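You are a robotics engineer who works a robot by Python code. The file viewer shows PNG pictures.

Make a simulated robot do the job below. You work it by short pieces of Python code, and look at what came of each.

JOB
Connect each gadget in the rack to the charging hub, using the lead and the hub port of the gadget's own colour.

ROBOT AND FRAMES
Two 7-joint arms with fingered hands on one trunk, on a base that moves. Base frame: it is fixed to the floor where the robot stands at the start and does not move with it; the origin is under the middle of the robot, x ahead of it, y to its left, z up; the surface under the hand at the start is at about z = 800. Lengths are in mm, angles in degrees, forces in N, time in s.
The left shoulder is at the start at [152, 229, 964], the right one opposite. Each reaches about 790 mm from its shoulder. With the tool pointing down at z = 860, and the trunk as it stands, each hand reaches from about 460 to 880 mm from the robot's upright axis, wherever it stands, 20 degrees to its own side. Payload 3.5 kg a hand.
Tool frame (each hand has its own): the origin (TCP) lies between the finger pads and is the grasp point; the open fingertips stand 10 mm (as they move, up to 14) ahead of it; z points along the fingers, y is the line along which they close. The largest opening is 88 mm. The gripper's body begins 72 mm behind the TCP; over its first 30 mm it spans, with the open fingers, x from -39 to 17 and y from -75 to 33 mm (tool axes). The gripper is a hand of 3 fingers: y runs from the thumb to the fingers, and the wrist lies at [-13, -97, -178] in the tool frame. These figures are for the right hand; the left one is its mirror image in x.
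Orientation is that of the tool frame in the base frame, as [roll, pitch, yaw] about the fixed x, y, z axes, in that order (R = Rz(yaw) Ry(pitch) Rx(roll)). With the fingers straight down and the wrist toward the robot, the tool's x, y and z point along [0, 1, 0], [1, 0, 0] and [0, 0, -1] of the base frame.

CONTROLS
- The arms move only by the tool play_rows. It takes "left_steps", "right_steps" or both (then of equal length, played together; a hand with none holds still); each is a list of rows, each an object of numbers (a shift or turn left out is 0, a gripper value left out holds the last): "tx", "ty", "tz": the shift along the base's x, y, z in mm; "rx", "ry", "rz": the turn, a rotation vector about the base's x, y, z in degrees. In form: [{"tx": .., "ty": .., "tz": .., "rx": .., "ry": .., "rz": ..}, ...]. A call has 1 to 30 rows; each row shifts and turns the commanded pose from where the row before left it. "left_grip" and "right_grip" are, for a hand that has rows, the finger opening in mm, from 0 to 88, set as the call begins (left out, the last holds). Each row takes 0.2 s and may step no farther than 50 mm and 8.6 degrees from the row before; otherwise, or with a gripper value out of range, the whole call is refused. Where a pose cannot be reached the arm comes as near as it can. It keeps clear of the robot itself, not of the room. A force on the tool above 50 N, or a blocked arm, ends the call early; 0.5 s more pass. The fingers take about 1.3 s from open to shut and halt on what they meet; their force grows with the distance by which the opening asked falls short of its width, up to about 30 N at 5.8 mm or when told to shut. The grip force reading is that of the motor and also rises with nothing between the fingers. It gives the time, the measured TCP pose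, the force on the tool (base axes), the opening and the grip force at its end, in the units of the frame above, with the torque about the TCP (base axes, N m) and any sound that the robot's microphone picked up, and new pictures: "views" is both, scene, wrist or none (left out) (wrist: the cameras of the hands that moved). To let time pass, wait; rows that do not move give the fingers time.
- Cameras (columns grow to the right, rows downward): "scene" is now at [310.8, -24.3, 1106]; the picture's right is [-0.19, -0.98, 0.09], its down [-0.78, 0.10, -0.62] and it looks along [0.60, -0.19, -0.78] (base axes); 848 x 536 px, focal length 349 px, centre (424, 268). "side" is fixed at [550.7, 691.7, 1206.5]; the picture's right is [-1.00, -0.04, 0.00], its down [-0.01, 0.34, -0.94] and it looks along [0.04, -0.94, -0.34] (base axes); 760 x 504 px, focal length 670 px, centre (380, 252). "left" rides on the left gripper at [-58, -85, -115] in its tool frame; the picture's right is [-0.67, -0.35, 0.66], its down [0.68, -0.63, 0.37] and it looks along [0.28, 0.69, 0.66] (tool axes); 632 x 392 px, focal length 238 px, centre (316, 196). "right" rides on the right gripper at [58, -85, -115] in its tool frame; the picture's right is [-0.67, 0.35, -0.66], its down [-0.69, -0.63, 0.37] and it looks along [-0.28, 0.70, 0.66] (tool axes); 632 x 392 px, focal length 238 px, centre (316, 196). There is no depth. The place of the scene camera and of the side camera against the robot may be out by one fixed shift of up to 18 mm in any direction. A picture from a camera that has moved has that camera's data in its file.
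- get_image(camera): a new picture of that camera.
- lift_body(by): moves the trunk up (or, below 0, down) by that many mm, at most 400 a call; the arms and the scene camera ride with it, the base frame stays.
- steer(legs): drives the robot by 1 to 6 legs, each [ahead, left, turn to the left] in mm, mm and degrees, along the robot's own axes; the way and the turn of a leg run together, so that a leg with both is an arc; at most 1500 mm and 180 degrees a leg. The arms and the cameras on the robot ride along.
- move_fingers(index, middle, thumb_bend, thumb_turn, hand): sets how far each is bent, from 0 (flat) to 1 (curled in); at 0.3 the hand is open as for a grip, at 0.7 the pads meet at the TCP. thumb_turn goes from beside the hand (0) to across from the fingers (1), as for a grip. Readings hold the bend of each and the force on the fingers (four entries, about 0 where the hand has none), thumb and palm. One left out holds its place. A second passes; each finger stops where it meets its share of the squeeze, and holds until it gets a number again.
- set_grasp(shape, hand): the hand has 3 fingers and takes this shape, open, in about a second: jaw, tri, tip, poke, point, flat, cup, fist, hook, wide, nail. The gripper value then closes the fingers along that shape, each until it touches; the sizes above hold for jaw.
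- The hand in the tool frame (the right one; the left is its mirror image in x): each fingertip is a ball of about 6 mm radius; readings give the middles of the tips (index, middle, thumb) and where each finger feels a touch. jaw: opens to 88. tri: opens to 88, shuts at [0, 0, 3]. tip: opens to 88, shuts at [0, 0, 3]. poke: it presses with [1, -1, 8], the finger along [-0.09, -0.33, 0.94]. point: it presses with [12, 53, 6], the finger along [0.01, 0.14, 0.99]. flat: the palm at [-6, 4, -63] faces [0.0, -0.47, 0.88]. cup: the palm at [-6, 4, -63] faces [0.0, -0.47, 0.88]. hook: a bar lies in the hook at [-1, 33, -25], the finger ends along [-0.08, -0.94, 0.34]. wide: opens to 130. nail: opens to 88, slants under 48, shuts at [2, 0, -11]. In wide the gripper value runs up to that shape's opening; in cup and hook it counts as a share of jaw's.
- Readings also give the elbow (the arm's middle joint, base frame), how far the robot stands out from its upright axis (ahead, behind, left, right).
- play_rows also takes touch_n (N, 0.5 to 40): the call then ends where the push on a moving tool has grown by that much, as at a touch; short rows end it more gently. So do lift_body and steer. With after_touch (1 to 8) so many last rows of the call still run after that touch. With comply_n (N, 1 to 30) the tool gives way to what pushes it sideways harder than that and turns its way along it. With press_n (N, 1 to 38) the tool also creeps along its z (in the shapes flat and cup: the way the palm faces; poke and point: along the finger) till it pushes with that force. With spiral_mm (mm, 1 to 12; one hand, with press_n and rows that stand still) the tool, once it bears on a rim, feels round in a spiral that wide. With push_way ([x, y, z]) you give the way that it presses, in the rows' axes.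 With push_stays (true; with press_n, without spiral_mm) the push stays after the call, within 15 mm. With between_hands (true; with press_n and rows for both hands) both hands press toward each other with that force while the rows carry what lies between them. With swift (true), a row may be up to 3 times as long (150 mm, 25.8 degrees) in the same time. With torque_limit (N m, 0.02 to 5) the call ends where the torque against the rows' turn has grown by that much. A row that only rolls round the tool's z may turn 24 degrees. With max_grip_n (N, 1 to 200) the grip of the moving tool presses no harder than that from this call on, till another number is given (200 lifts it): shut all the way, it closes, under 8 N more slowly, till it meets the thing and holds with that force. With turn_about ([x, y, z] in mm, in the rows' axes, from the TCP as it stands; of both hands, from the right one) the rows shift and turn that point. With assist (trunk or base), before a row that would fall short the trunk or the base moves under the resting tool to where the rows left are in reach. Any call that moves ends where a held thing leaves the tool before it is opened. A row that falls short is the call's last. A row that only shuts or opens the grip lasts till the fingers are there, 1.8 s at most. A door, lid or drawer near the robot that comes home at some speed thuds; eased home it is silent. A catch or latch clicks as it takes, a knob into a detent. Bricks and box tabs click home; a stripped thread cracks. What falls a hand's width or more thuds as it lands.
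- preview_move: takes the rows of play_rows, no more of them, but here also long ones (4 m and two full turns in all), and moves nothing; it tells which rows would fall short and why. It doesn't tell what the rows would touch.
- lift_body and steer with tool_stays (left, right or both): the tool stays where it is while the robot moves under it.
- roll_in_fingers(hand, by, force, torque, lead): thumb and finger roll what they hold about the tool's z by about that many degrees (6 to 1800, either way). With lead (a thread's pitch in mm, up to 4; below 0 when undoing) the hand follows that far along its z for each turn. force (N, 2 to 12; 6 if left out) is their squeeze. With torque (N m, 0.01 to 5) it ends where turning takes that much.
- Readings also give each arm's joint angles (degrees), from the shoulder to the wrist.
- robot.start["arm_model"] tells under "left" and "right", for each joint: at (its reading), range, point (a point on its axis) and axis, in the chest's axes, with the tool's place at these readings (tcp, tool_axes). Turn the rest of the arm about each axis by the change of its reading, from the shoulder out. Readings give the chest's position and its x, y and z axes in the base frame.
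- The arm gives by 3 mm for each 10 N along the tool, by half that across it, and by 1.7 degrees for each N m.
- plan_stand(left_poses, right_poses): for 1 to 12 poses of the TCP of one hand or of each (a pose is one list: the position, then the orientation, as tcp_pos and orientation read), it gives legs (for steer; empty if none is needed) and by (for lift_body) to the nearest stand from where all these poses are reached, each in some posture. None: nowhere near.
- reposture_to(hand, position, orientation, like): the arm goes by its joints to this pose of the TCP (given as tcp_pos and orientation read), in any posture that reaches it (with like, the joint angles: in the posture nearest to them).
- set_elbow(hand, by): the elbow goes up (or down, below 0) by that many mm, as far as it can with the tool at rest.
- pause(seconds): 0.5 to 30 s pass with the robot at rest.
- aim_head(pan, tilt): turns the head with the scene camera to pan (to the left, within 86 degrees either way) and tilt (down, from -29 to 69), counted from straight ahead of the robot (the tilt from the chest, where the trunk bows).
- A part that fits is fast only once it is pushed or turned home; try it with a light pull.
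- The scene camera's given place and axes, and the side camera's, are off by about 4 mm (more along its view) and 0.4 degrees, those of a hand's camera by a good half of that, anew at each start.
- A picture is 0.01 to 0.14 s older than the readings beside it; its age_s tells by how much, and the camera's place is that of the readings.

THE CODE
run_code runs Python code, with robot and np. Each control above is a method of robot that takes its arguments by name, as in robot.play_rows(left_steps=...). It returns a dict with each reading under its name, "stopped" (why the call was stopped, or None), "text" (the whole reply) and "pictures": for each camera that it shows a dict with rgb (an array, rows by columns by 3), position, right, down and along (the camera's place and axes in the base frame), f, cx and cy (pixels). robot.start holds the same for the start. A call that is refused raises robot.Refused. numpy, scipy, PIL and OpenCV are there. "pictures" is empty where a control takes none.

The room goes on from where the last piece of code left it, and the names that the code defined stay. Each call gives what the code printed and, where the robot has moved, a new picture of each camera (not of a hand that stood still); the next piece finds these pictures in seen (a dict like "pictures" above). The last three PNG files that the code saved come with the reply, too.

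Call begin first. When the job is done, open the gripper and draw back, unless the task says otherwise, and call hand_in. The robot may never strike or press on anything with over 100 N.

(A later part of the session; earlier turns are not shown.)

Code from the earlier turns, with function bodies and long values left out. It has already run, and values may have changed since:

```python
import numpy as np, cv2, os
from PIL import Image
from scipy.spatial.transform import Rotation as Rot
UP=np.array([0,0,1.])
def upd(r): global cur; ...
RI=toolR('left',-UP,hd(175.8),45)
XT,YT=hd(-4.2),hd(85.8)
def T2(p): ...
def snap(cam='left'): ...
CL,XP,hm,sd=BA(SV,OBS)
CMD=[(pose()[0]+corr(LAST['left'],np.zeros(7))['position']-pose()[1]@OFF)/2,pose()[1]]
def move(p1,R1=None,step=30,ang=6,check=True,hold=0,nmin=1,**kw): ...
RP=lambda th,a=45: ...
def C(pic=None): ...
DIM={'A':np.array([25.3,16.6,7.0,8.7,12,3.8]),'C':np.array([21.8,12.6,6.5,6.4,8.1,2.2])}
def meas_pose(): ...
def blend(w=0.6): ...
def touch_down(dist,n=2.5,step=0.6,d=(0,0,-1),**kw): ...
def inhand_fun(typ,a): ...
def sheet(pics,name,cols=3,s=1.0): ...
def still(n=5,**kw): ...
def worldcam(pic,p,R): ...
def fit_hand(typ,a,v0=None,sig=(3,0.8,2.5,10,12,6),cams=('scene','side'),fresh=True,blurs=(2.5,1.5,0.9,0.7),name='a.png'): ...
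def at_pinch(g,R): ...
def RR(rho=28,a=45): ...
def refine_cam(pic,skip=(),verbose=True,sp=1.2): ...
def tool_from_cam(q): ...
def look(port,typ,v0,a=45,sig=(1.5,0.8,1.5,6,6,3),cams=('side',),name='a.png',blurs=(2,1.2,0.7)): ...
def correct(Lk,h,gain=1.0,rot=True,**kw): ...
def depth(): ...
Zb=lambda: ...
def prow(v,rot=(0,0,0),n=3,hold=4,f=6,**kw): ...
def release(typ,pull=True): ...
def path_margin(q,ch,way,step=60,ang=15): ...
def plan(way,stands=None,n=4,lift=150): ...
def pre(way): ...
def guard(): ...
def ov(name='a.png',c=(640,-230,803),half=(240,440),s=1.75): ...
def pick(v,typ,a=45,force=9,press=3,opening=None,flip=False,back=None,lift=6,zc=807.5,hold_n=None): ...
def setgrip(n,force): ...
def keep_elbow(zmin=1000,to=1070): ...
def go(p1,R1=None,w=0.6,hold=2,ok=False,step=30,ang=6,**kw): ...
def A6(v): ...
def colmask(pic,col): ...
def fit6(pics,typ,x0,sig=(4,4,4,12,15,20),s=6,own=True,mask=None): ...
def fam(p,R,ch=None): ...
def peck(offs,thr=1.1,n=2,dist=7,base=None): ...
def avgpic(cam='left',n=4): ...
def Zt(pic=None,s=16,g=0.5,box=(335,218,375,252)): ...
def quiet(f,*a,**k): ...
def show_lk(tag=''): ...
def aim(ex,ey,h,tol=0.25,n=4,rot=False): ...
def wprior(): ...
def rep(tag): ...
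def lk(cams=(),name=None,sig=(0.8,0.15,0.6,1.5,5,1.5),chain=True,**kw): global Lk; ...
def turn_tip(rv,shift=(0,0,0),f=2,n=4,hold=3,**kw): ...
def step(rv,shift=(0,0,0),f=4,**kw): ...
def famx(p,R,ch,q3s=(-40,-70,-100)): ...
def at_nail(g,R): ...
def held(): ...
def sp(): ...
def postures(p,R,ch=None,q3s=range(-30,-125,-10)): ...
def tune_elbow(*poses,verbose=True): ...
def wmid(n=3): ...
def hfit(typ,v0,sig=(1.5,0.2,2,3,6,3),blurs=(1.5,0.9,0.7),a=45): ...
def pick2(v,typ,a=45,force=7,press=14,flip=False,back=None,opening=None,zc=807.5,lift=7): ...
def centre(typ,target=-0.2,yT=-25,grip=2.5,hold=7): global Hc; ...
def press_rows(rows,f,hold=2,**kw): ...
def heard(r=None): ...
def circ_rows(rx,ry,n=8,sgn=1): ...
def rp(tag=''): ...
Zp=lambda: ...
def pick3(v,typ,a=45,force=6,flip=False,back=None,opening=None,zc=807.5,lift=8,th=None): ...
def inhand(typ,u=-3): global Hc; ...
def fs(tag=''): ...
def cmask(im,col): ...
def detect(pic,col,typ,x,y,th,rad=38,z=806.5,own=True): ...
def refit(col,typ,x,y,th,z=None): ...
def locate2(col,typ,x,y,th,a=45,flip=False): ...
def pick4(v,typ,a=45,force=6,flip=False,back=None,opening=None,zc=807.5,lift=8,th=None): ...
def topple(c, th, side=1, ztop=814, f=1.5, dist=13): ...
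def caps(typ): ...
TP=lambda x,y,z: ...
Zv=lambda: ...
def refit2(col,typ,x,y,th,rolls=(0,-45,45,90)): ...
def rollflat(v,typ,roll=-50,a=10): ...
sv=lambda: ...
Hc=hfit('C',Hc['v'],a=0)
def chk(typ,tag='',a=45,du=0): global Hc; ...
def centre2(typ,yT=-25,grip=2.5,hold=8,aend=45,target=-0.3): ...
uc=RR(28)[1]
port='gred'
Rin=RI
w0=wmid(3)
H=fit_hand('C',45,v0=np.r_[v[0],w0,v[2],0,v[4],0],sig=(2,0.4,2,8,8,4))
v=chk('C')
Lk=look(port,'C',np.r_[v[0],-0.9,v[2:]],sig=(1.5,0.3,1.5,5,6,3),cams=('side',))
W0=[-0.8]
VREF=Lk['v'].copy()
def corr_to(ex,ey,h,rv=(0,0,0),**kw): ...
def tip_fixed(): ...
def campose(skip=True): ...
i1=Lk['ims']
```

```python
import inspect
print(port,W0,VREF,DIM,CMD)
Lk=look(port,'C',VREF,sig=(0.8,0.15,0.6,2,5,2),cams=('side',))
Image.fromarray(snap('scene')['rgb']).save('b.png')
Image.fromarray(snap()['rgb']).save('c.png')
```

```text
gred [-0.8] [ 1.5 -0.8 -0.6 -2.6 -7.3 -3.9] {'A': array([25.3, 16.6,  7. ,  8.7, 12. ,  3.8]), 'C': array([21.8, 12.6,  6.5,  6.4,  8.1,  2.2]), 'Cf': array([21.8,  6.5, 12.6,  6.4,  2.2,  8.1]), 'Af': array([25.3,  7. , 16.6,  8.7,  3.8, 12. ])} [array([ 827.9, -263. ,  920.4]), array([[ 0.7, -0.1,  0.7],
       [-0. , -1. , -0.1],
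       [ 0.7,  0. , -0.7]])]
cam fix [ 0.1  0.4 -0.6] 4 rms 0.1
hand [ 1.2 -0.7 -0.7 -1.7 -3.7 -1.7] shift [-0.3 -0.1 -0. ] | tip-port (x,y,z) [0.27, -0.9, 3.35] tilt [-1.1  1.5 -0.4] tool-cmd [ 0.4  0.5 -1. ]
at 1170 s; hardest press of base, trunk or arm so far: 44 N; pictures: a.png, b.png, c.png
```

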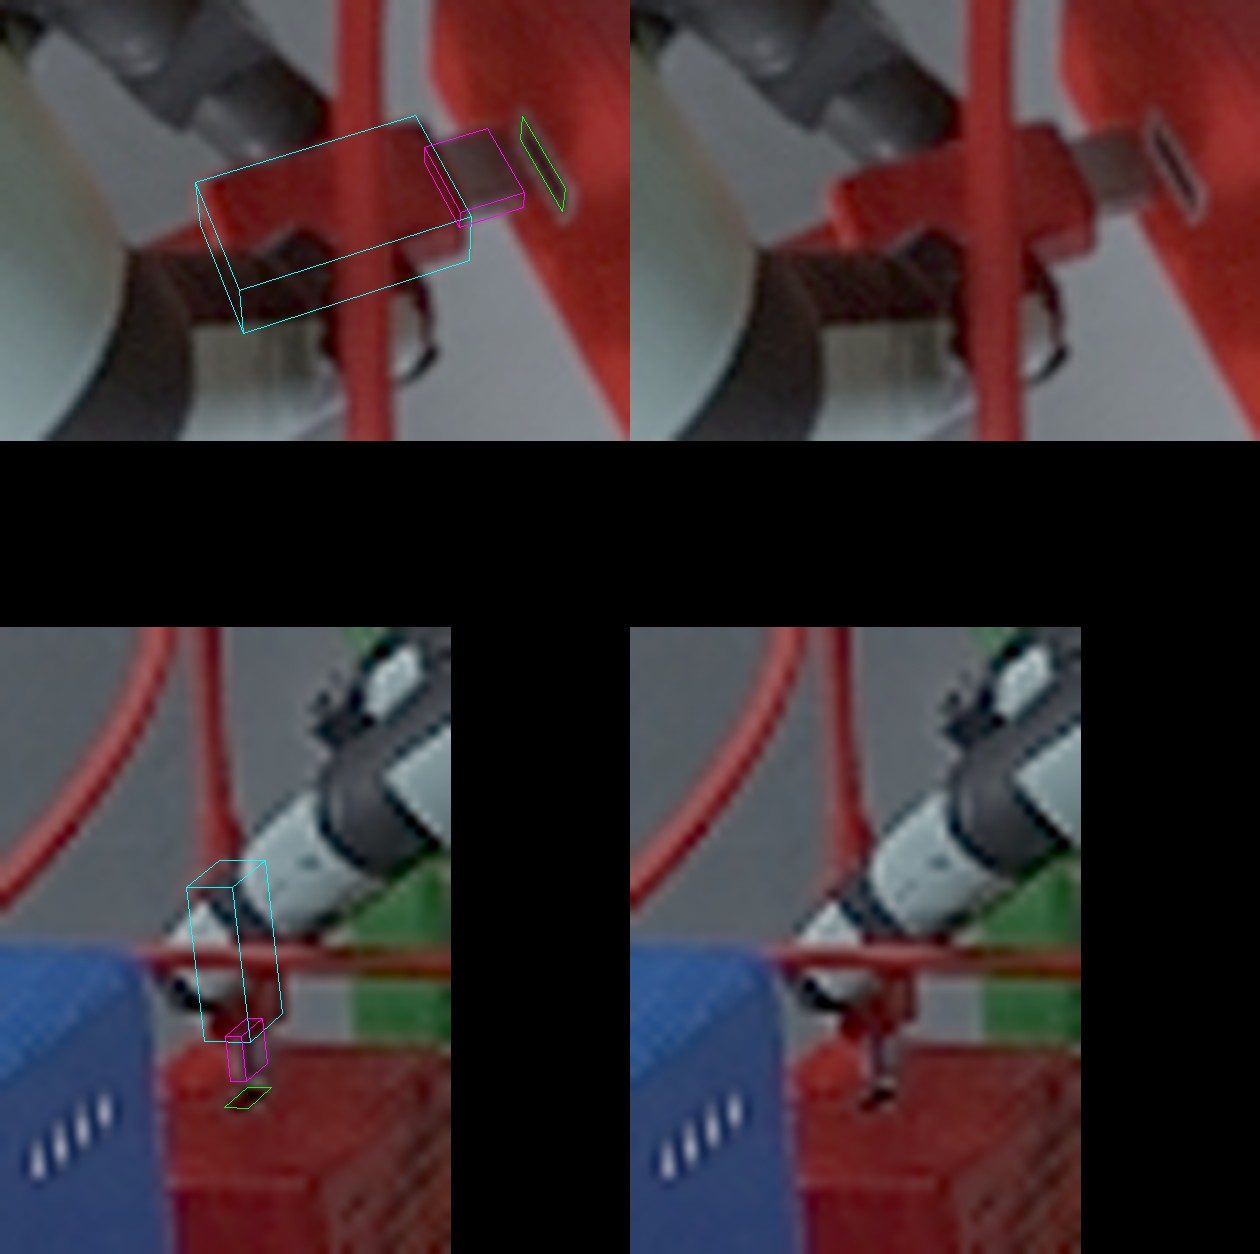

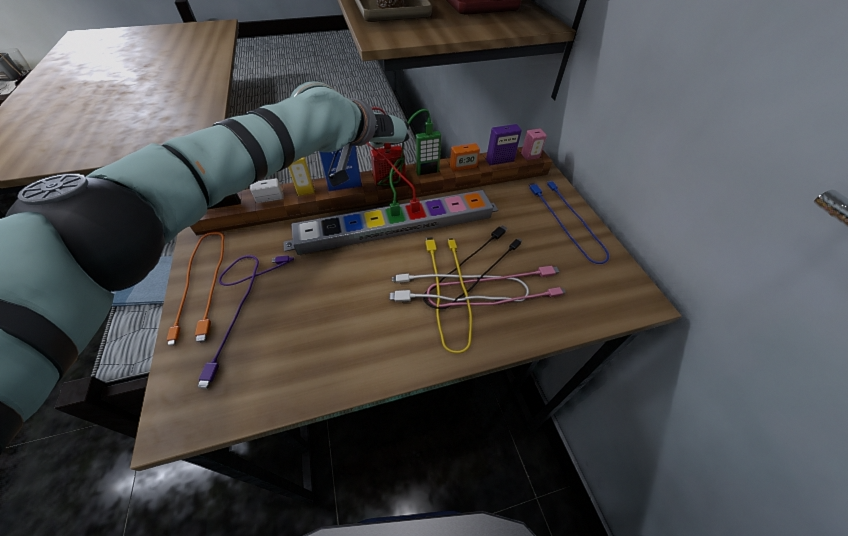

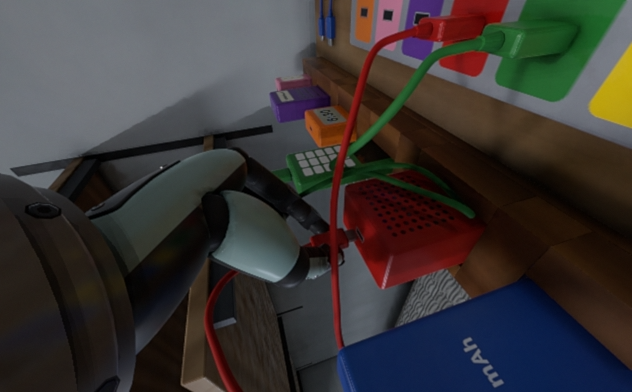

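```python
corr_to(0,0,2);lk(cams=('side',));show_lk()
if abs(Lk['e'][0])>0.5 or abs(Lk['e'][1])>0.5:
    corr_to(0,0,1.5);lk(cams=('side',));show_lk()
z_ref=meas_pose()[0][2]-Lk['e'][2]
r=touch_down(8,n=2,step=0.4);still(2);print(r['stopped'],depth(),cur['left_mean force'])
lk(cams=('side',),name='a.png');show_lk()
```

```text
e [-0.42, -0.51, 1.54] tilt [-0.3  1.8  0.4] hand [ 1.3 -0.8 -0.8 -2.5 -4.2 -2.4]
 e [-0.03, 0.07, 1.63] tilt [-0.8  1.1  0.1] hand [ 1.3 -0.7 -0.8 -2.3 -3.4 -2. ]
stopped in row 12 (left hand): the force on the tool changed by as much as was asked; the commanded pose now lies on the row's line, as far along as the tool got -0.1 [-0.1, 0.26, 1.54]
 e [0.2, -0.16, -0.01] tilt [ 1.6  0.9 -0.1] hand [ 1.  -0.9 -1.1 -2.  -3.4 -4.5]
at 1175 s; hardest press of base, trunk or arm so far: 44 N; pictures: scene, left, side, a.png
```

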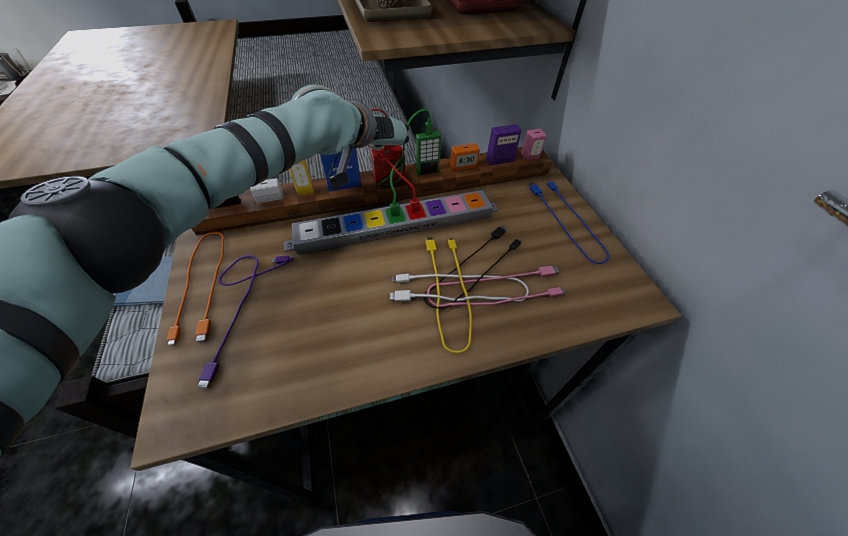

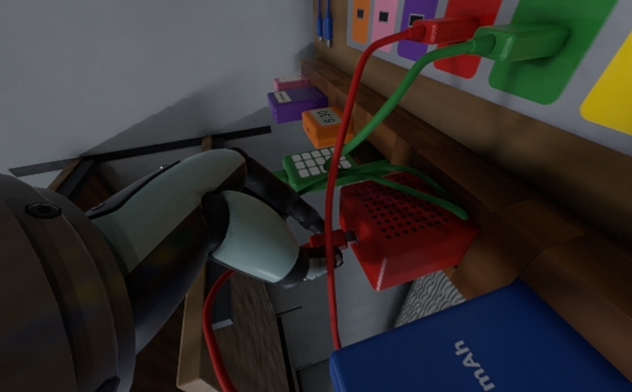

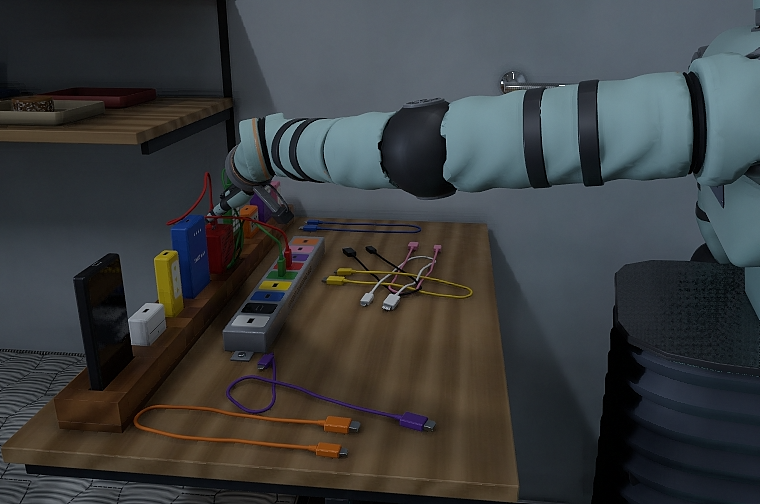

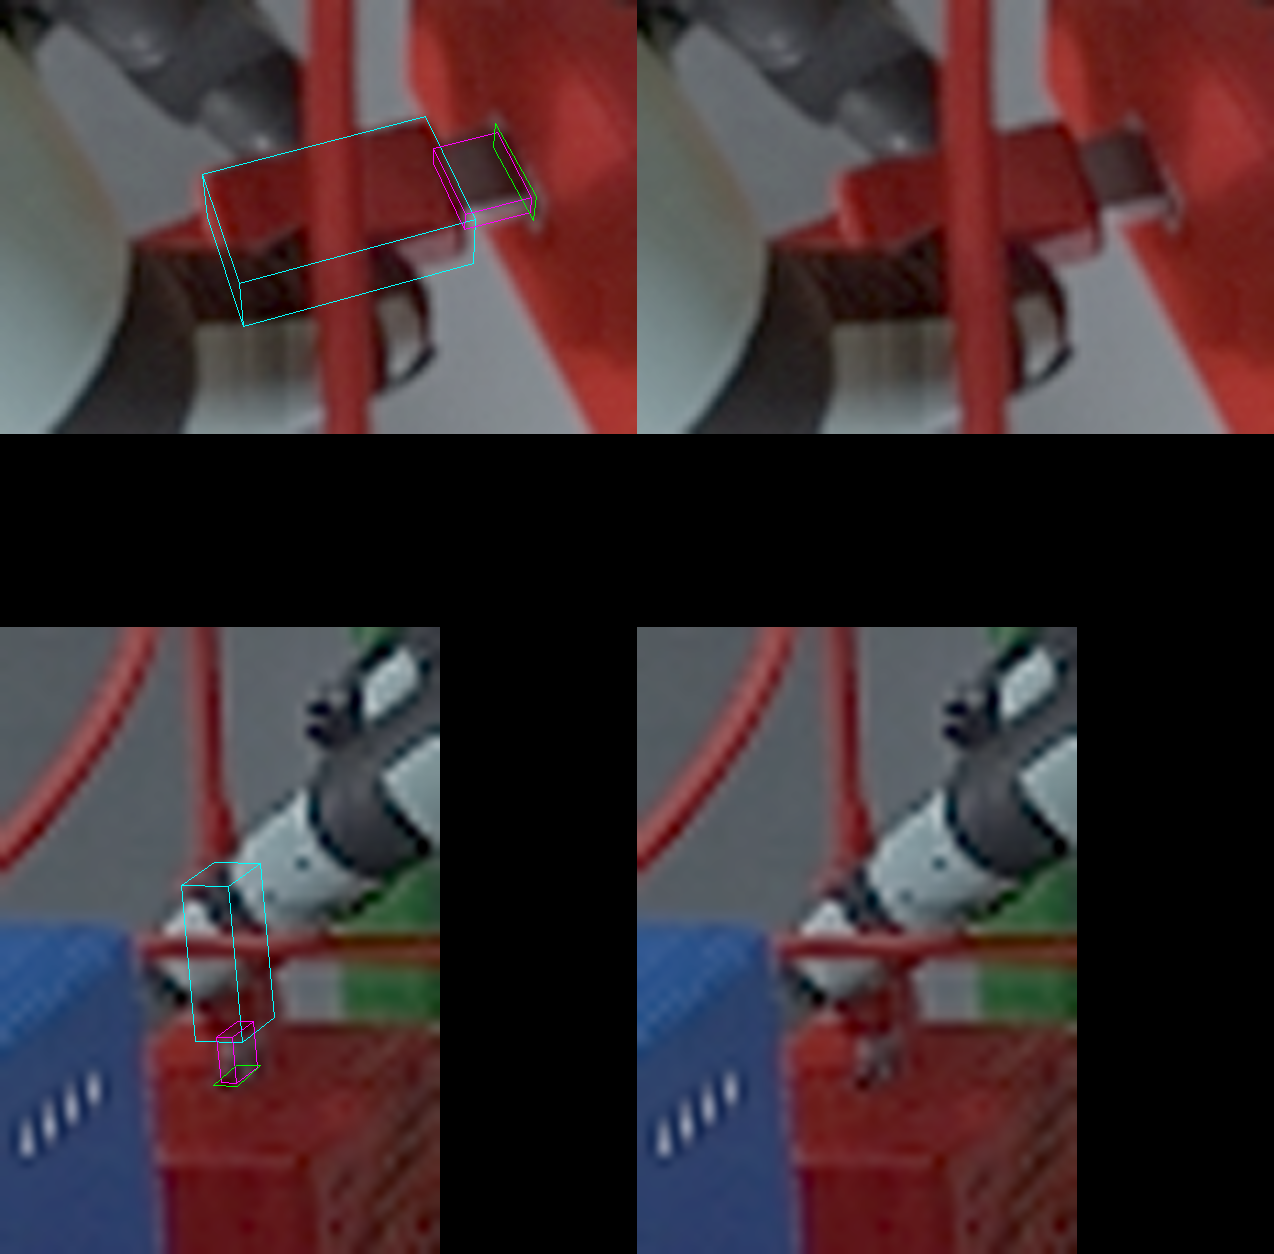

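```python
ims=[]
for i in range(2):
    r=press_rows(circ_rows(1.0,1.4,sgn=1 if i==0 else -1),2);lk();show_lk('c%d depth %.1f'%(i,depth()));print(cur['left_mean force'],cur['left_finger forces'],heard());ims.append(Zt(avgpic(n=2),12))
    if Lk['e'][2]<-1.5: break
sheet(ims,'a.png',2)
```

```text
c0 depth 0.4 e [0.51, -0.32, -0.03] tilt [ 1.7  3.  -0.4] hand [ 0.9 -0.8 -1.1 -1.7 -5.5 -4.3]
[-0.08, 0.2, 2.18] [7.7, 0.0, 0.1, 0.0, 7.8, 0.0] []
c1 depth 0.5 e [0.17, -0.05, -0.04] tilt [1.9 2.9 0.3] hand [ 0.9 -0.8 -1.1 -2.4 -5.5 -4.5]
[0.57, -0.3, 2.45] [7.6, 0.0, 0.1, 0.0, 7.8, 0.0] []
at 1181 s; hardest press of base, trunk or arm so far: 44 N; pictures: scene, side, a.png
```

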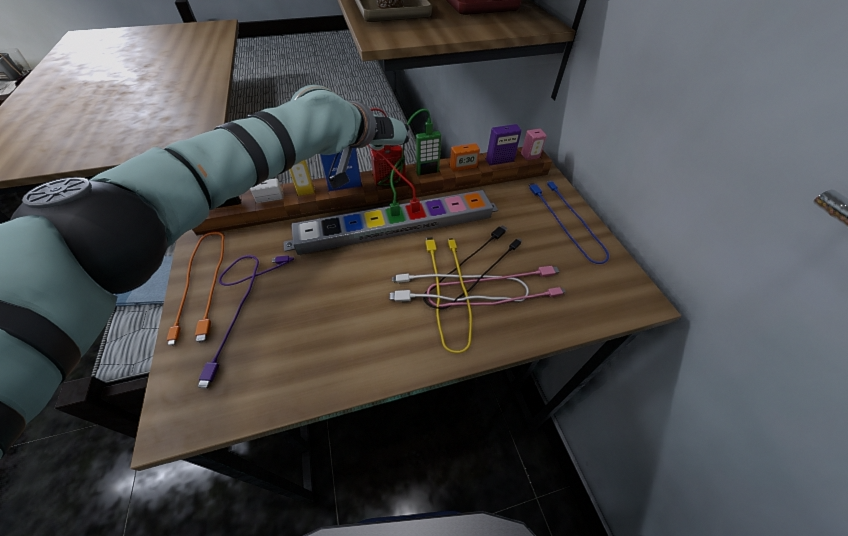

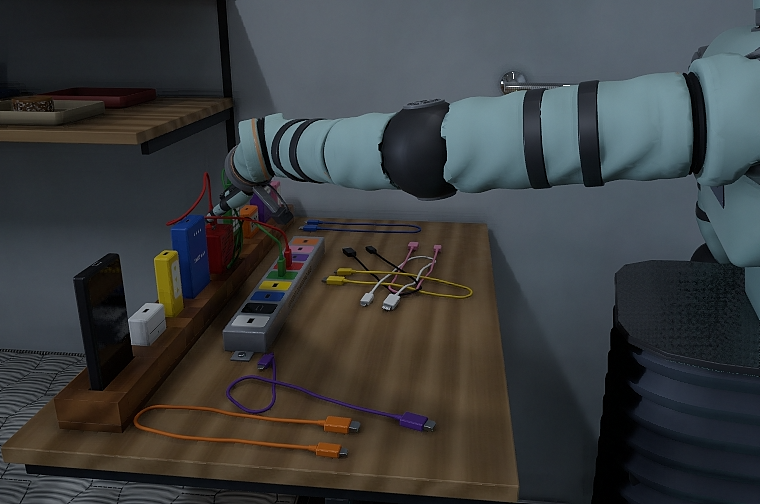

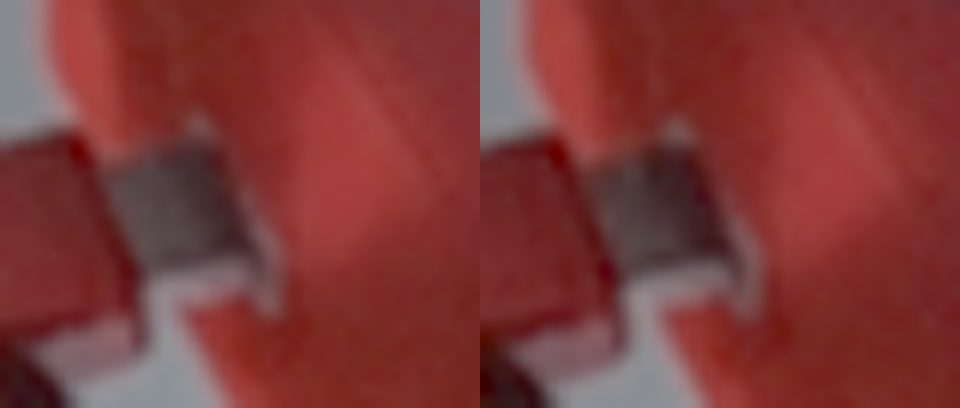

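```python
ims=[]
for sh in [YT*1.0,YT*0.8,-XT*1.0,-XT*0.8]:
    r=prow(sh,f=2,n=3,hold=2);lk();show_lk('   ');ims.append(Zt(avgpic(n=2),12))
    if Lk['e'][2]<-1.0: break
sheet(ims,'a.png',2)
```

```text
depth -0.4 F [0.43, -0.5, 2.45] ff 7.8  
    e [-0.33, 0.68, 0.06] tilt [ 1.8  3.4 -0. ] hand [ 0.9 -0.8 -1.  -2.2 -6.  -4.3]
  depth -0.4 F [-0.01, -0.61, 2.04] ff 8.0  
    e [-0.67, 1.11, 0.01] tilt [1.1 3.3 0.5] hand [ 0.9 -0.8 -0.9 -2.7 -5.7 -3.8]
  depth 0.2 F [0.02, -0.79, 2.14] ff 7.9  
    e [-0.72, 1.26, -0.12] tilt [1.2 2.2 0.6] hand [ 0.9 -0.8 -1.  -2.8 -4.7 -4. ]
  depth 0.2 F [0.02, -0.19, 1.98] ff 7.8  
    e [-0.78, 1.3, -0.04] tilt [ 1.7 -1.   1. ] hand [ 0.8 -0.8 -1.1 -3.  -1.5 -4.8]
at 1185 s; hardest press of base, trunk or arm so far: 44 N; pictures: scene, side, a.png
```

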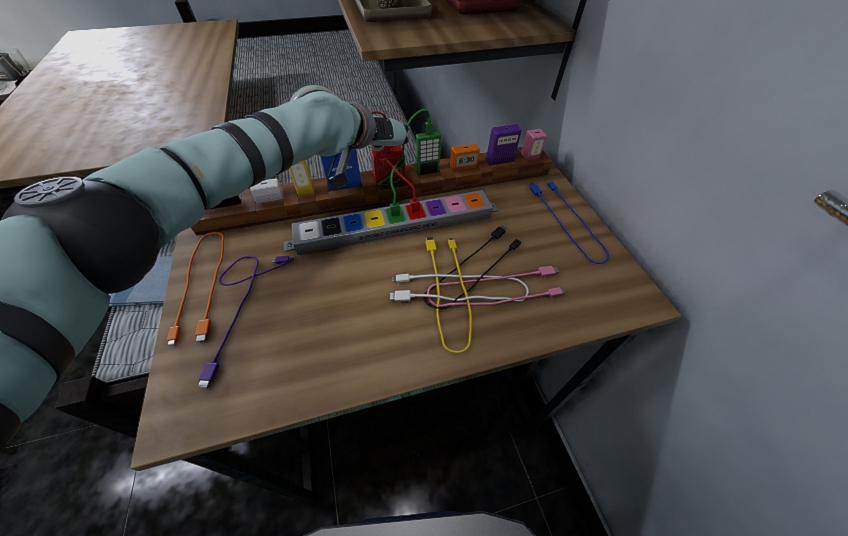

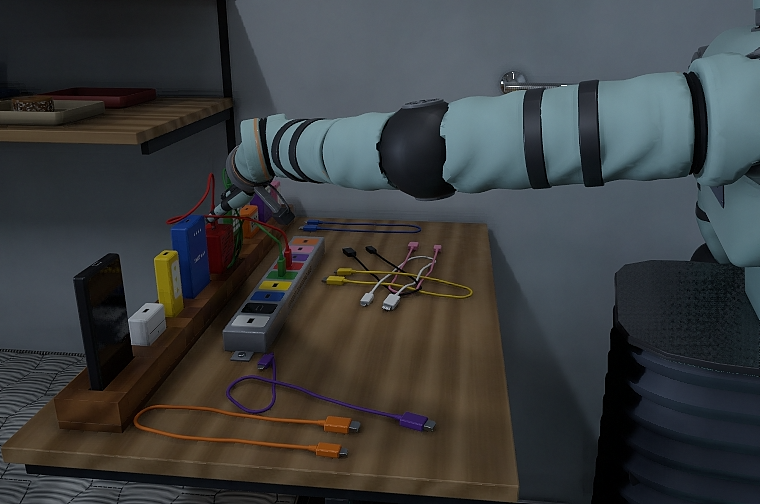

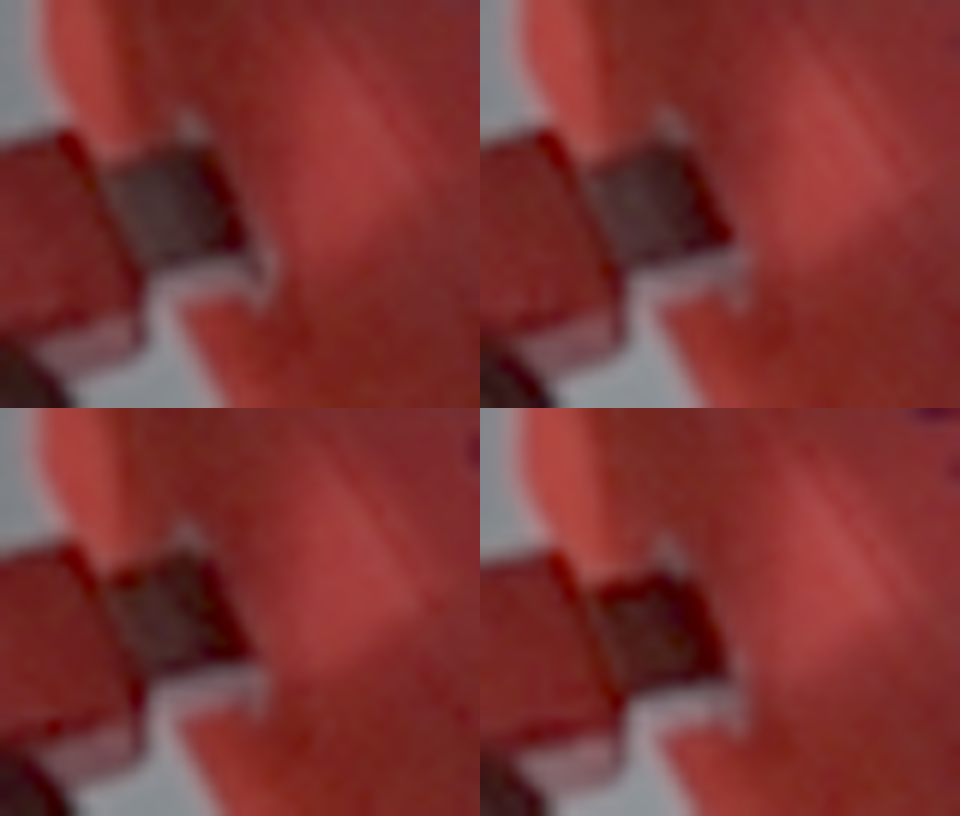

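```python
w=C(avgpic(n=4));w['position']=(w['position']+worldcam(w,*meas_pose())['position'])/2
w,n=refine_cam(w,skip=(port,))
P=XP[port]
def pj(w,P):
    d=np.array(P)-w['position'];z=d@w['along'];return np.array([w['cx']+w['f']*(d@w['right'])/z,w['cy']+w['f']*(d@w['down'])/z])
for nm,d in (('x',XT),('y',YT),('z',UP)): print(nm,(pj(w,P+d)-pj(w,P)).round(2).tolist())
print(T2(w['position']-P))
lk(cams=('side',),name='a.png');show_lk()
```

```text
cam fix [ 0.9 -0.1 -0.1] 3 rms 0.01
x [-0.09, 0.97]
y [0.62, 1.12]
z [-1.4, 0.39]
[-124.5   91.3   49.1]
 e [-0.49, 1.14, -0.09] tilt [ 0.9 -2.1  1. ] hand [ 0.8 -0.9 -1.  -3.  -0.3 -4.1]
at 1185 s; hardest press of base, trunk or arm so far: 44 N; pictures: a.png
```

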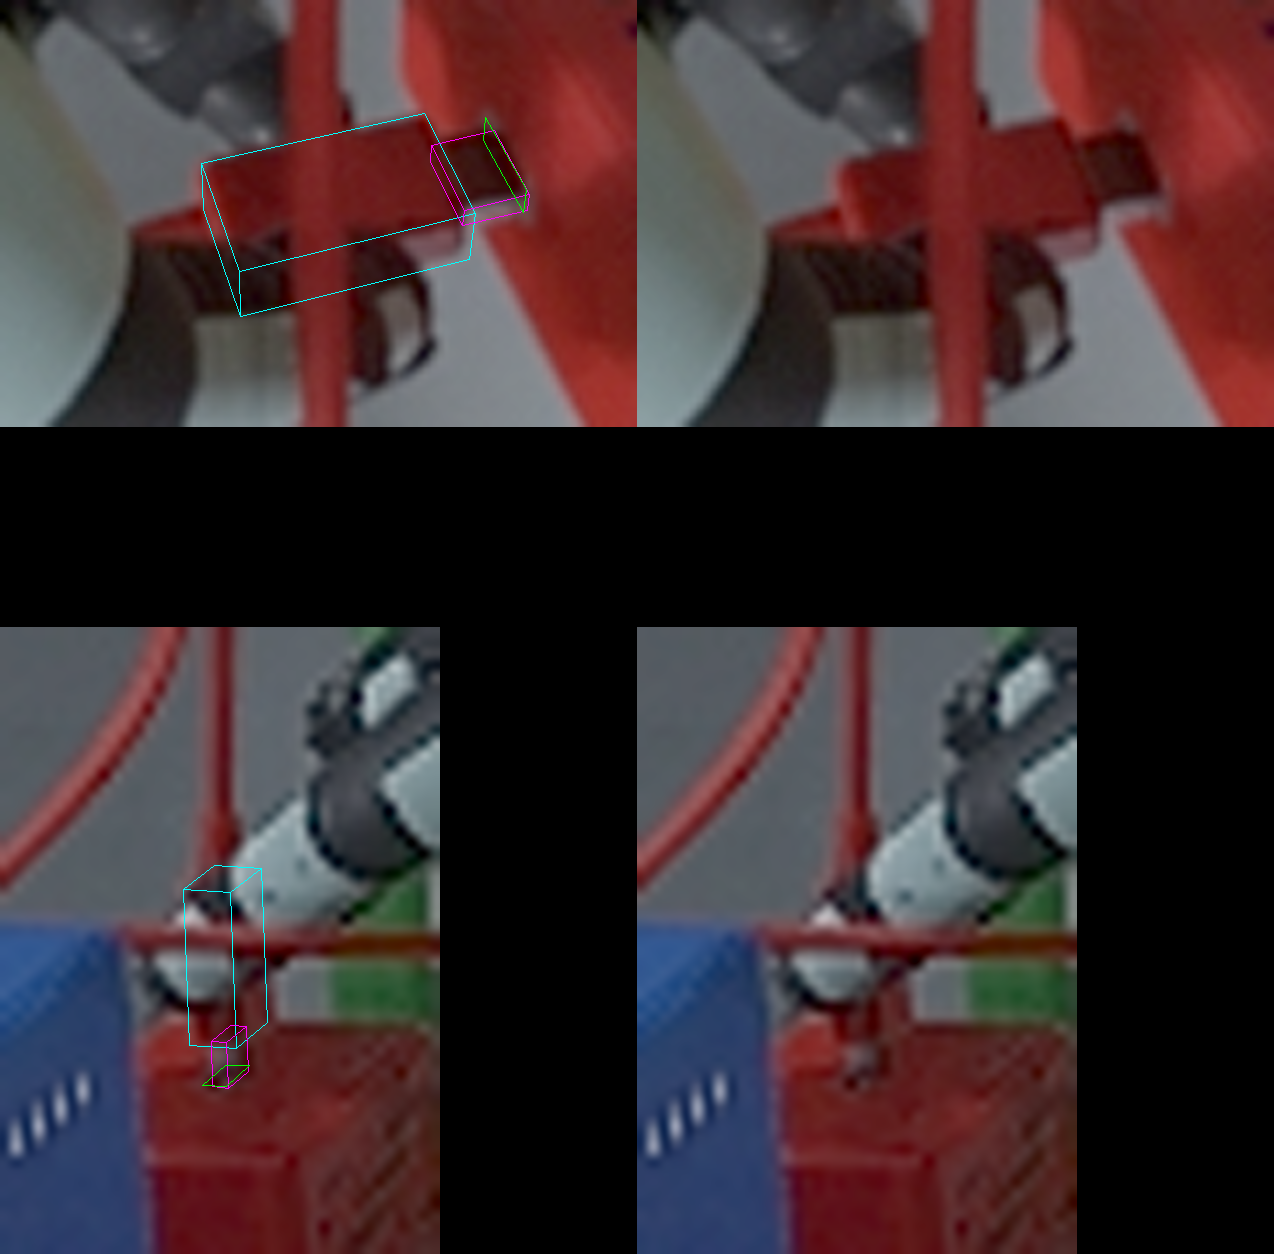

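```python
ims=[]
for sh in [XT*0.9-YT*0.2,XT*0.7,XT*0.7,XT*0.6,XT*0.6,XT*0.6]:
    r=prow(sh,f=2,n=3,hold=2);lk();show_lk('   ');ims.append(Zt(avgpic(n=2),10))
    if Lk['e'][2]<-0.7: break
sheet(ims,'a.png',3)
```

```text
depth 0.0 F [0.34, -0.31, 2.59] ff 7.8  
    e [-0.49, 1.43, 0.14] tilt [1.4 0.4 0.1] hand [ 0.8 -0.8 -1.  -2.3 -2.9 -4.2]
  depth 1.0 F [0.05, 0.51, 2.0] ff 7.7  
    e [-0.21, 1.63, -0.03] tilt [1.8 1.7 0. ] hand [ 0.8 -0.8 -1.1 -2.1 -4.1 -4.5]
  depth 0.1 F [0.02, -0.51, 1.81] ff 7.9  
    e [-0.47, 1.47, -0.18] tilt [ 1.3  3.8 -0.2] hand [ 0.8 -0.8 -1.  -1.9 -6.4 -3.9]
  depth 0.4 F [-0.23, -0.47, 1.52] ff 7.8  
    e [0.46, 1.09, -0.2] tilt [ 1.1  5.3 -0.7] hand [ 0.8 -0.8 -1.1 -1.6 -7.8 -3.5]
  depth 0.4 F [-0.23, -0.51, 2.27] ff 7.9  
    e [0.42, 1.04, -0.19] tilt [ 1.3  5.5 -0.6] hand [ 0.7 -0.8 -1.  -1.7 -8.  -3.7]
  depth 0.9 F [0.4, 0.23, 1.42] ff 7.8  
    e [1.94, 1.78, -0.66] tilt [2.5 2.3 0.4] hand [ 0.9 -0.8 -1.1 -2.5 -5.  -5.3]
at 1193 s; hardest press of base, trunk or arm so far: 44 N; pictures: scene, left, side, a.png
```

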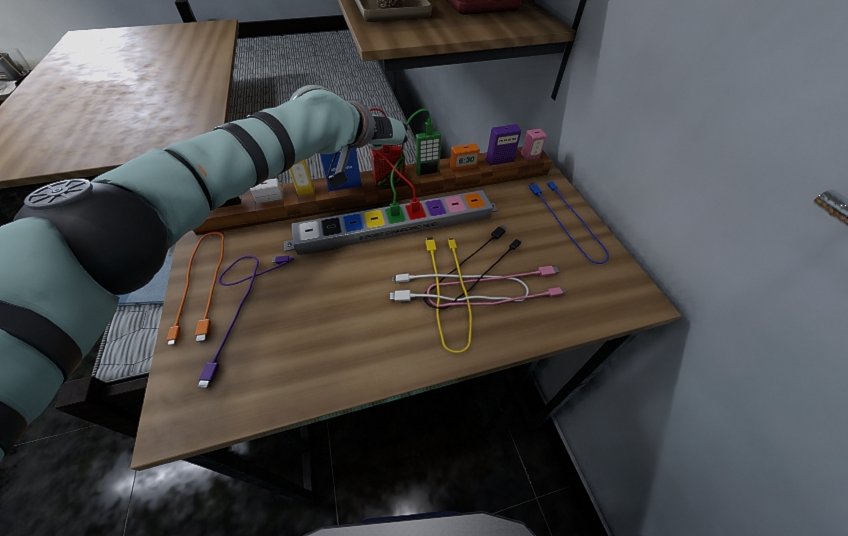

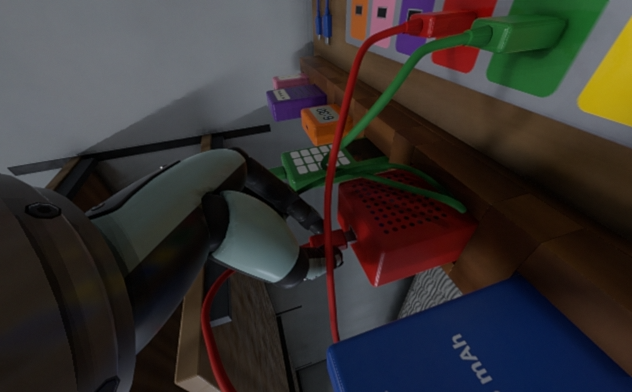

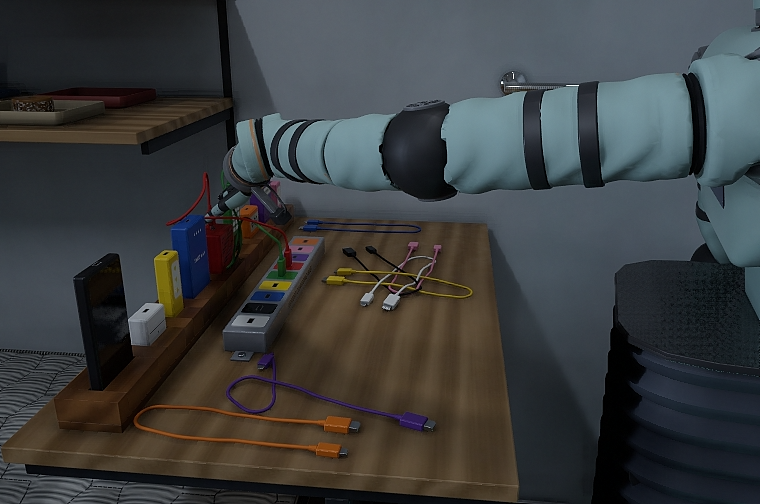

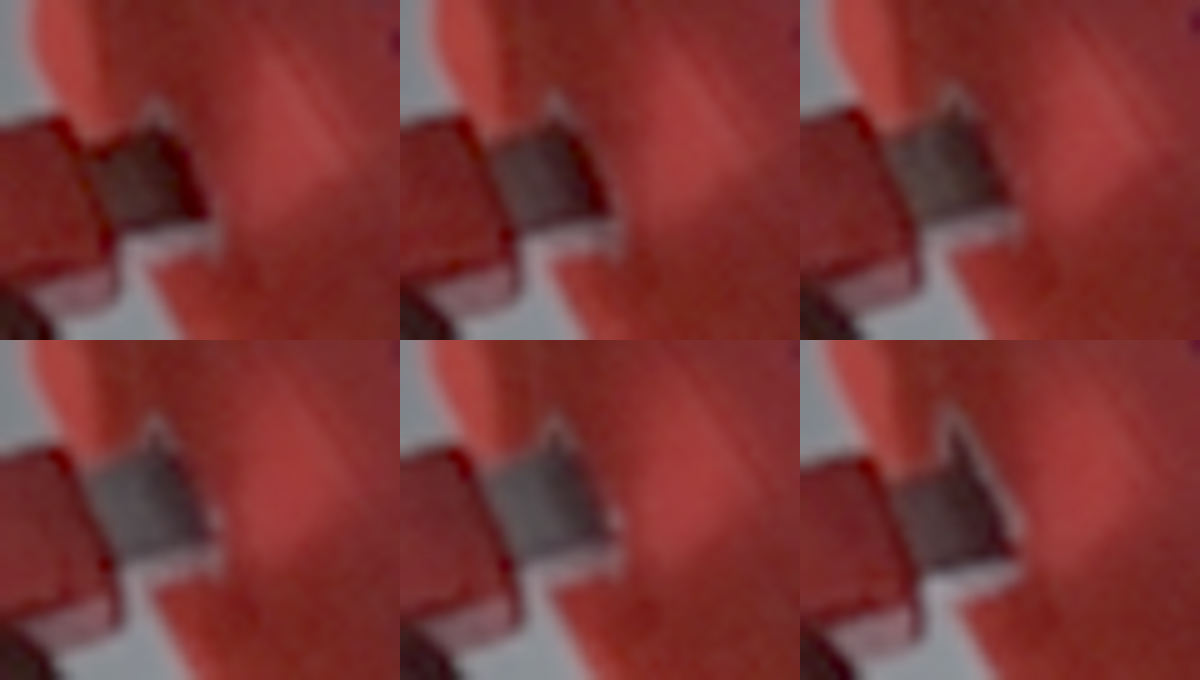

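```python
ims=[]
for sh in [-XT*0.5-YT*0.6,-XT*0.3-YT*0.6,-XT*0.3-YT*0.5,-XT*0.2-YT*0.5]:
    r=prow(sh,f=2,n=3,hold=2);lk();show_lk('   ');ims.append(Zt(avgpic(n=2),10))
    if Lk['e'][2]<-0.9: break
sheet(ims,'a.png',3)
```

```text
depth 1.5 F [-0.02, 0.41, 1.95] ff 7.8  
    e [2.58, 2.0, -0.52] tilt [ 2.3 -0.8  1. ] hand [ 0.7 -0.8 -1.2 -3.  -1.8 -5.4]
  depth 0.9 F [0.41, 0.47, 1.94] ff 7.8  
    e [3.11, 0.32, -0.69] tilt [ 2.3 -3.6  1. ] hand [ 0.7 -0.8 -1.3 -3.   0.9 -5.5]
  depth 0.9 F [0.35, 0.21, 1.82] ff 7.9  
    e [3.1, 0.29, -0.68] tilt [ 2.5 -3.7  0.6] hand [ 0.6 -0.8 -1.3 -2.6  1.  -5.7]
  depth 1.9 F [0.01, 0.31, 2.02] ff 7.6  
    e [3.34, 0.05, -0.71] tilt [ 2.2 -5.2  1. ] hand [ 0.6 -0.8 -1.4 -3.   2.6 -5.6]
at 1198 s; hardest press of base, trunk or arm so far: 44 N; pictures: scene, side, a.png
```

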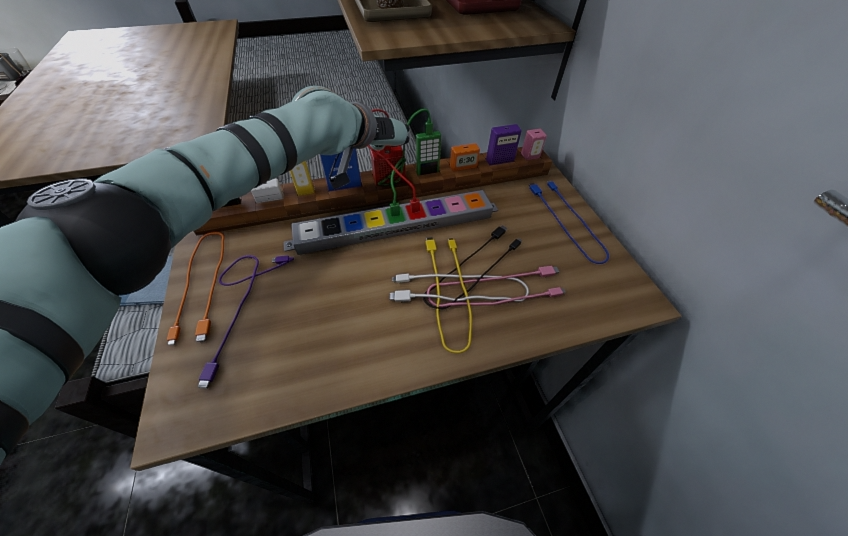

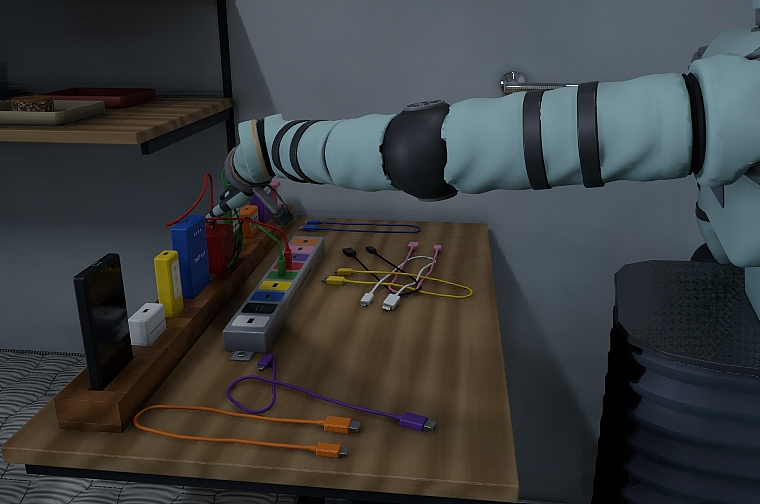

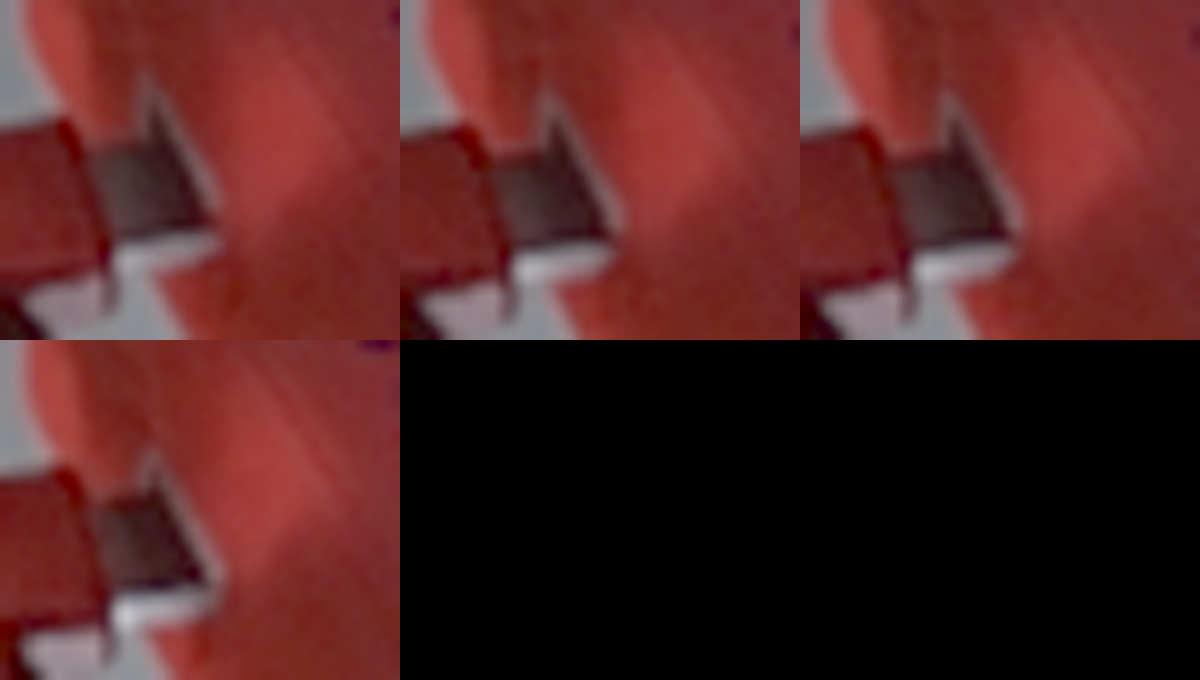

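```python
def hover_up(h=2.0):
    still(1);blend(1.0)
    move(CMD[0]+[0,0,h-Lk['e'][2]+0.6],step=1,hold=2,check=False,views='wrist')
def aim(ex,ey,h=1.3,tol=0.3,n=4,cams=()):
    for i in range(n):
        lk(cams=cams);d=Lk['e'][:2]-[ex,ey]
        if np.hypot(*d)<tol and Lk['e'][2]<h+0.8: break
        corr_to(ex,ey,h)
    else: lk(cams=cams)
    show_lk('aim%d'%i)
PK=[]
def peck2(ex,ey,**kw):
    aim(ex,ey,**kw)
    r=touch_down(6,n=1.6,step=0.4);still(2);lk();show_lk('   down F %s'%cur['left_mean force']);ims.append(Zt(avgpic(n=2),10));PK.append((port,Lk['e'].copy()))
    return Lk['e'][2]
ims=[]
hover_up(2.5);lk(cams=('side',));show_lk()
z=peck2(0.8,0.1)
sheet(ims,'a.png',3)
```

```text
e [2.46, -1.07, 2.13] tilt [ 0.4 -2.1 -1. ] hand [ 0.8 -0.8 -1.1 -1.1 -0.3 -3.5]
aim3 e [-0.53, 1.47, 0.59] tilt [ 2.2 -0.8  0.1] hand [ 1.2 -0.9 -1.3 -2.2 -1.8 -5.2]
   down F [0.07, 0.1, 0.65] e [-0.09, 1.42, 0.17] tilt [ 1.7 -0.  -0.3] hand [ 1.  -0.8 -1.3 -1.8 -2.5 -4.5]
at 1205 s; hardest press of base, trunk or arm so far: 44 N; pictures: scene, side, a.png
```

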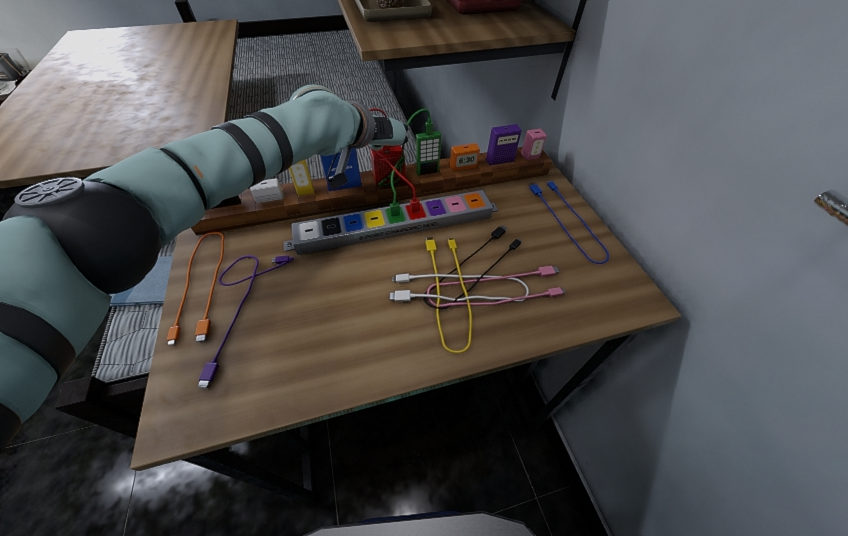

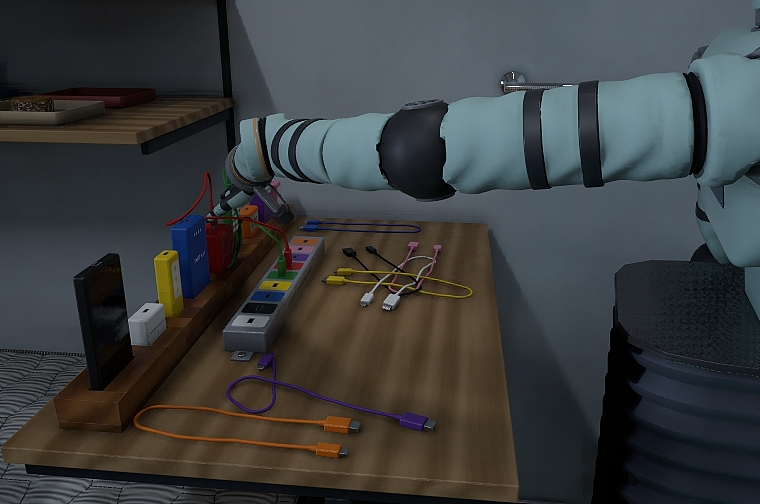

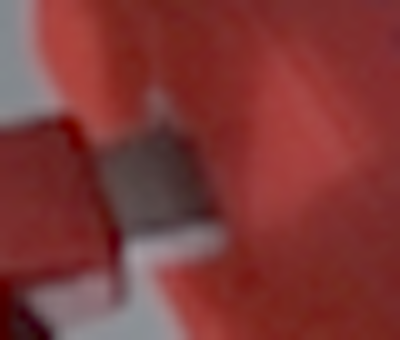

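```python
ims=[]
step(XT*7,f=1.5)
for sh in [XT*0.7,XT*0.7,XT*0.7]:
    r=prow(sh,f=1.5,n=3,hold=2);lk();show_lk('   ');ims.append(Zt(avgpic(n=2),12))
sheet(ims,'a.png',2)
```

```text
depth 0.8 F [-0.18, 0.15, 1.65] ff 7.8  
    e [-0.71, 2.13, 0.19] tilt [10.1  1.1  1. ] hand [ 0.9 -0.8 -1.3 -3.2 -4.2 -5.9]
  depth 0.9 F [-0.01, 0.24, 0.86] ff 7.8  
    e [-0.98, 2.19, 0.26] tilt [9.6 1.7 0.9] hand [ 0.7 -0.8 -1.3 -2.9 -4.8 -5.4]
  depth -0.2 F [0.13, -0.05, 1.39] ff 8.0  
    e [-0.82, 2.55, 0.19] tilt [9.7 3.3 1.4] hand [ 0.9 -0.8 -1.2 -3.4 -6.4 -5.4]
  depth 0.3 F [-0.26, -0.21, 1.84] ff 7.8  
    e [-0.29, 2.05, 0.03] tilt [9.3 3.6 1.9] hand [ 0.9 -0.8 -1.1 -3.9 -6.7 -4.9]
at 1210 s; hardest press of base, trunk or arm so far: 44 N; pictures: scene, left, side, a.png
```

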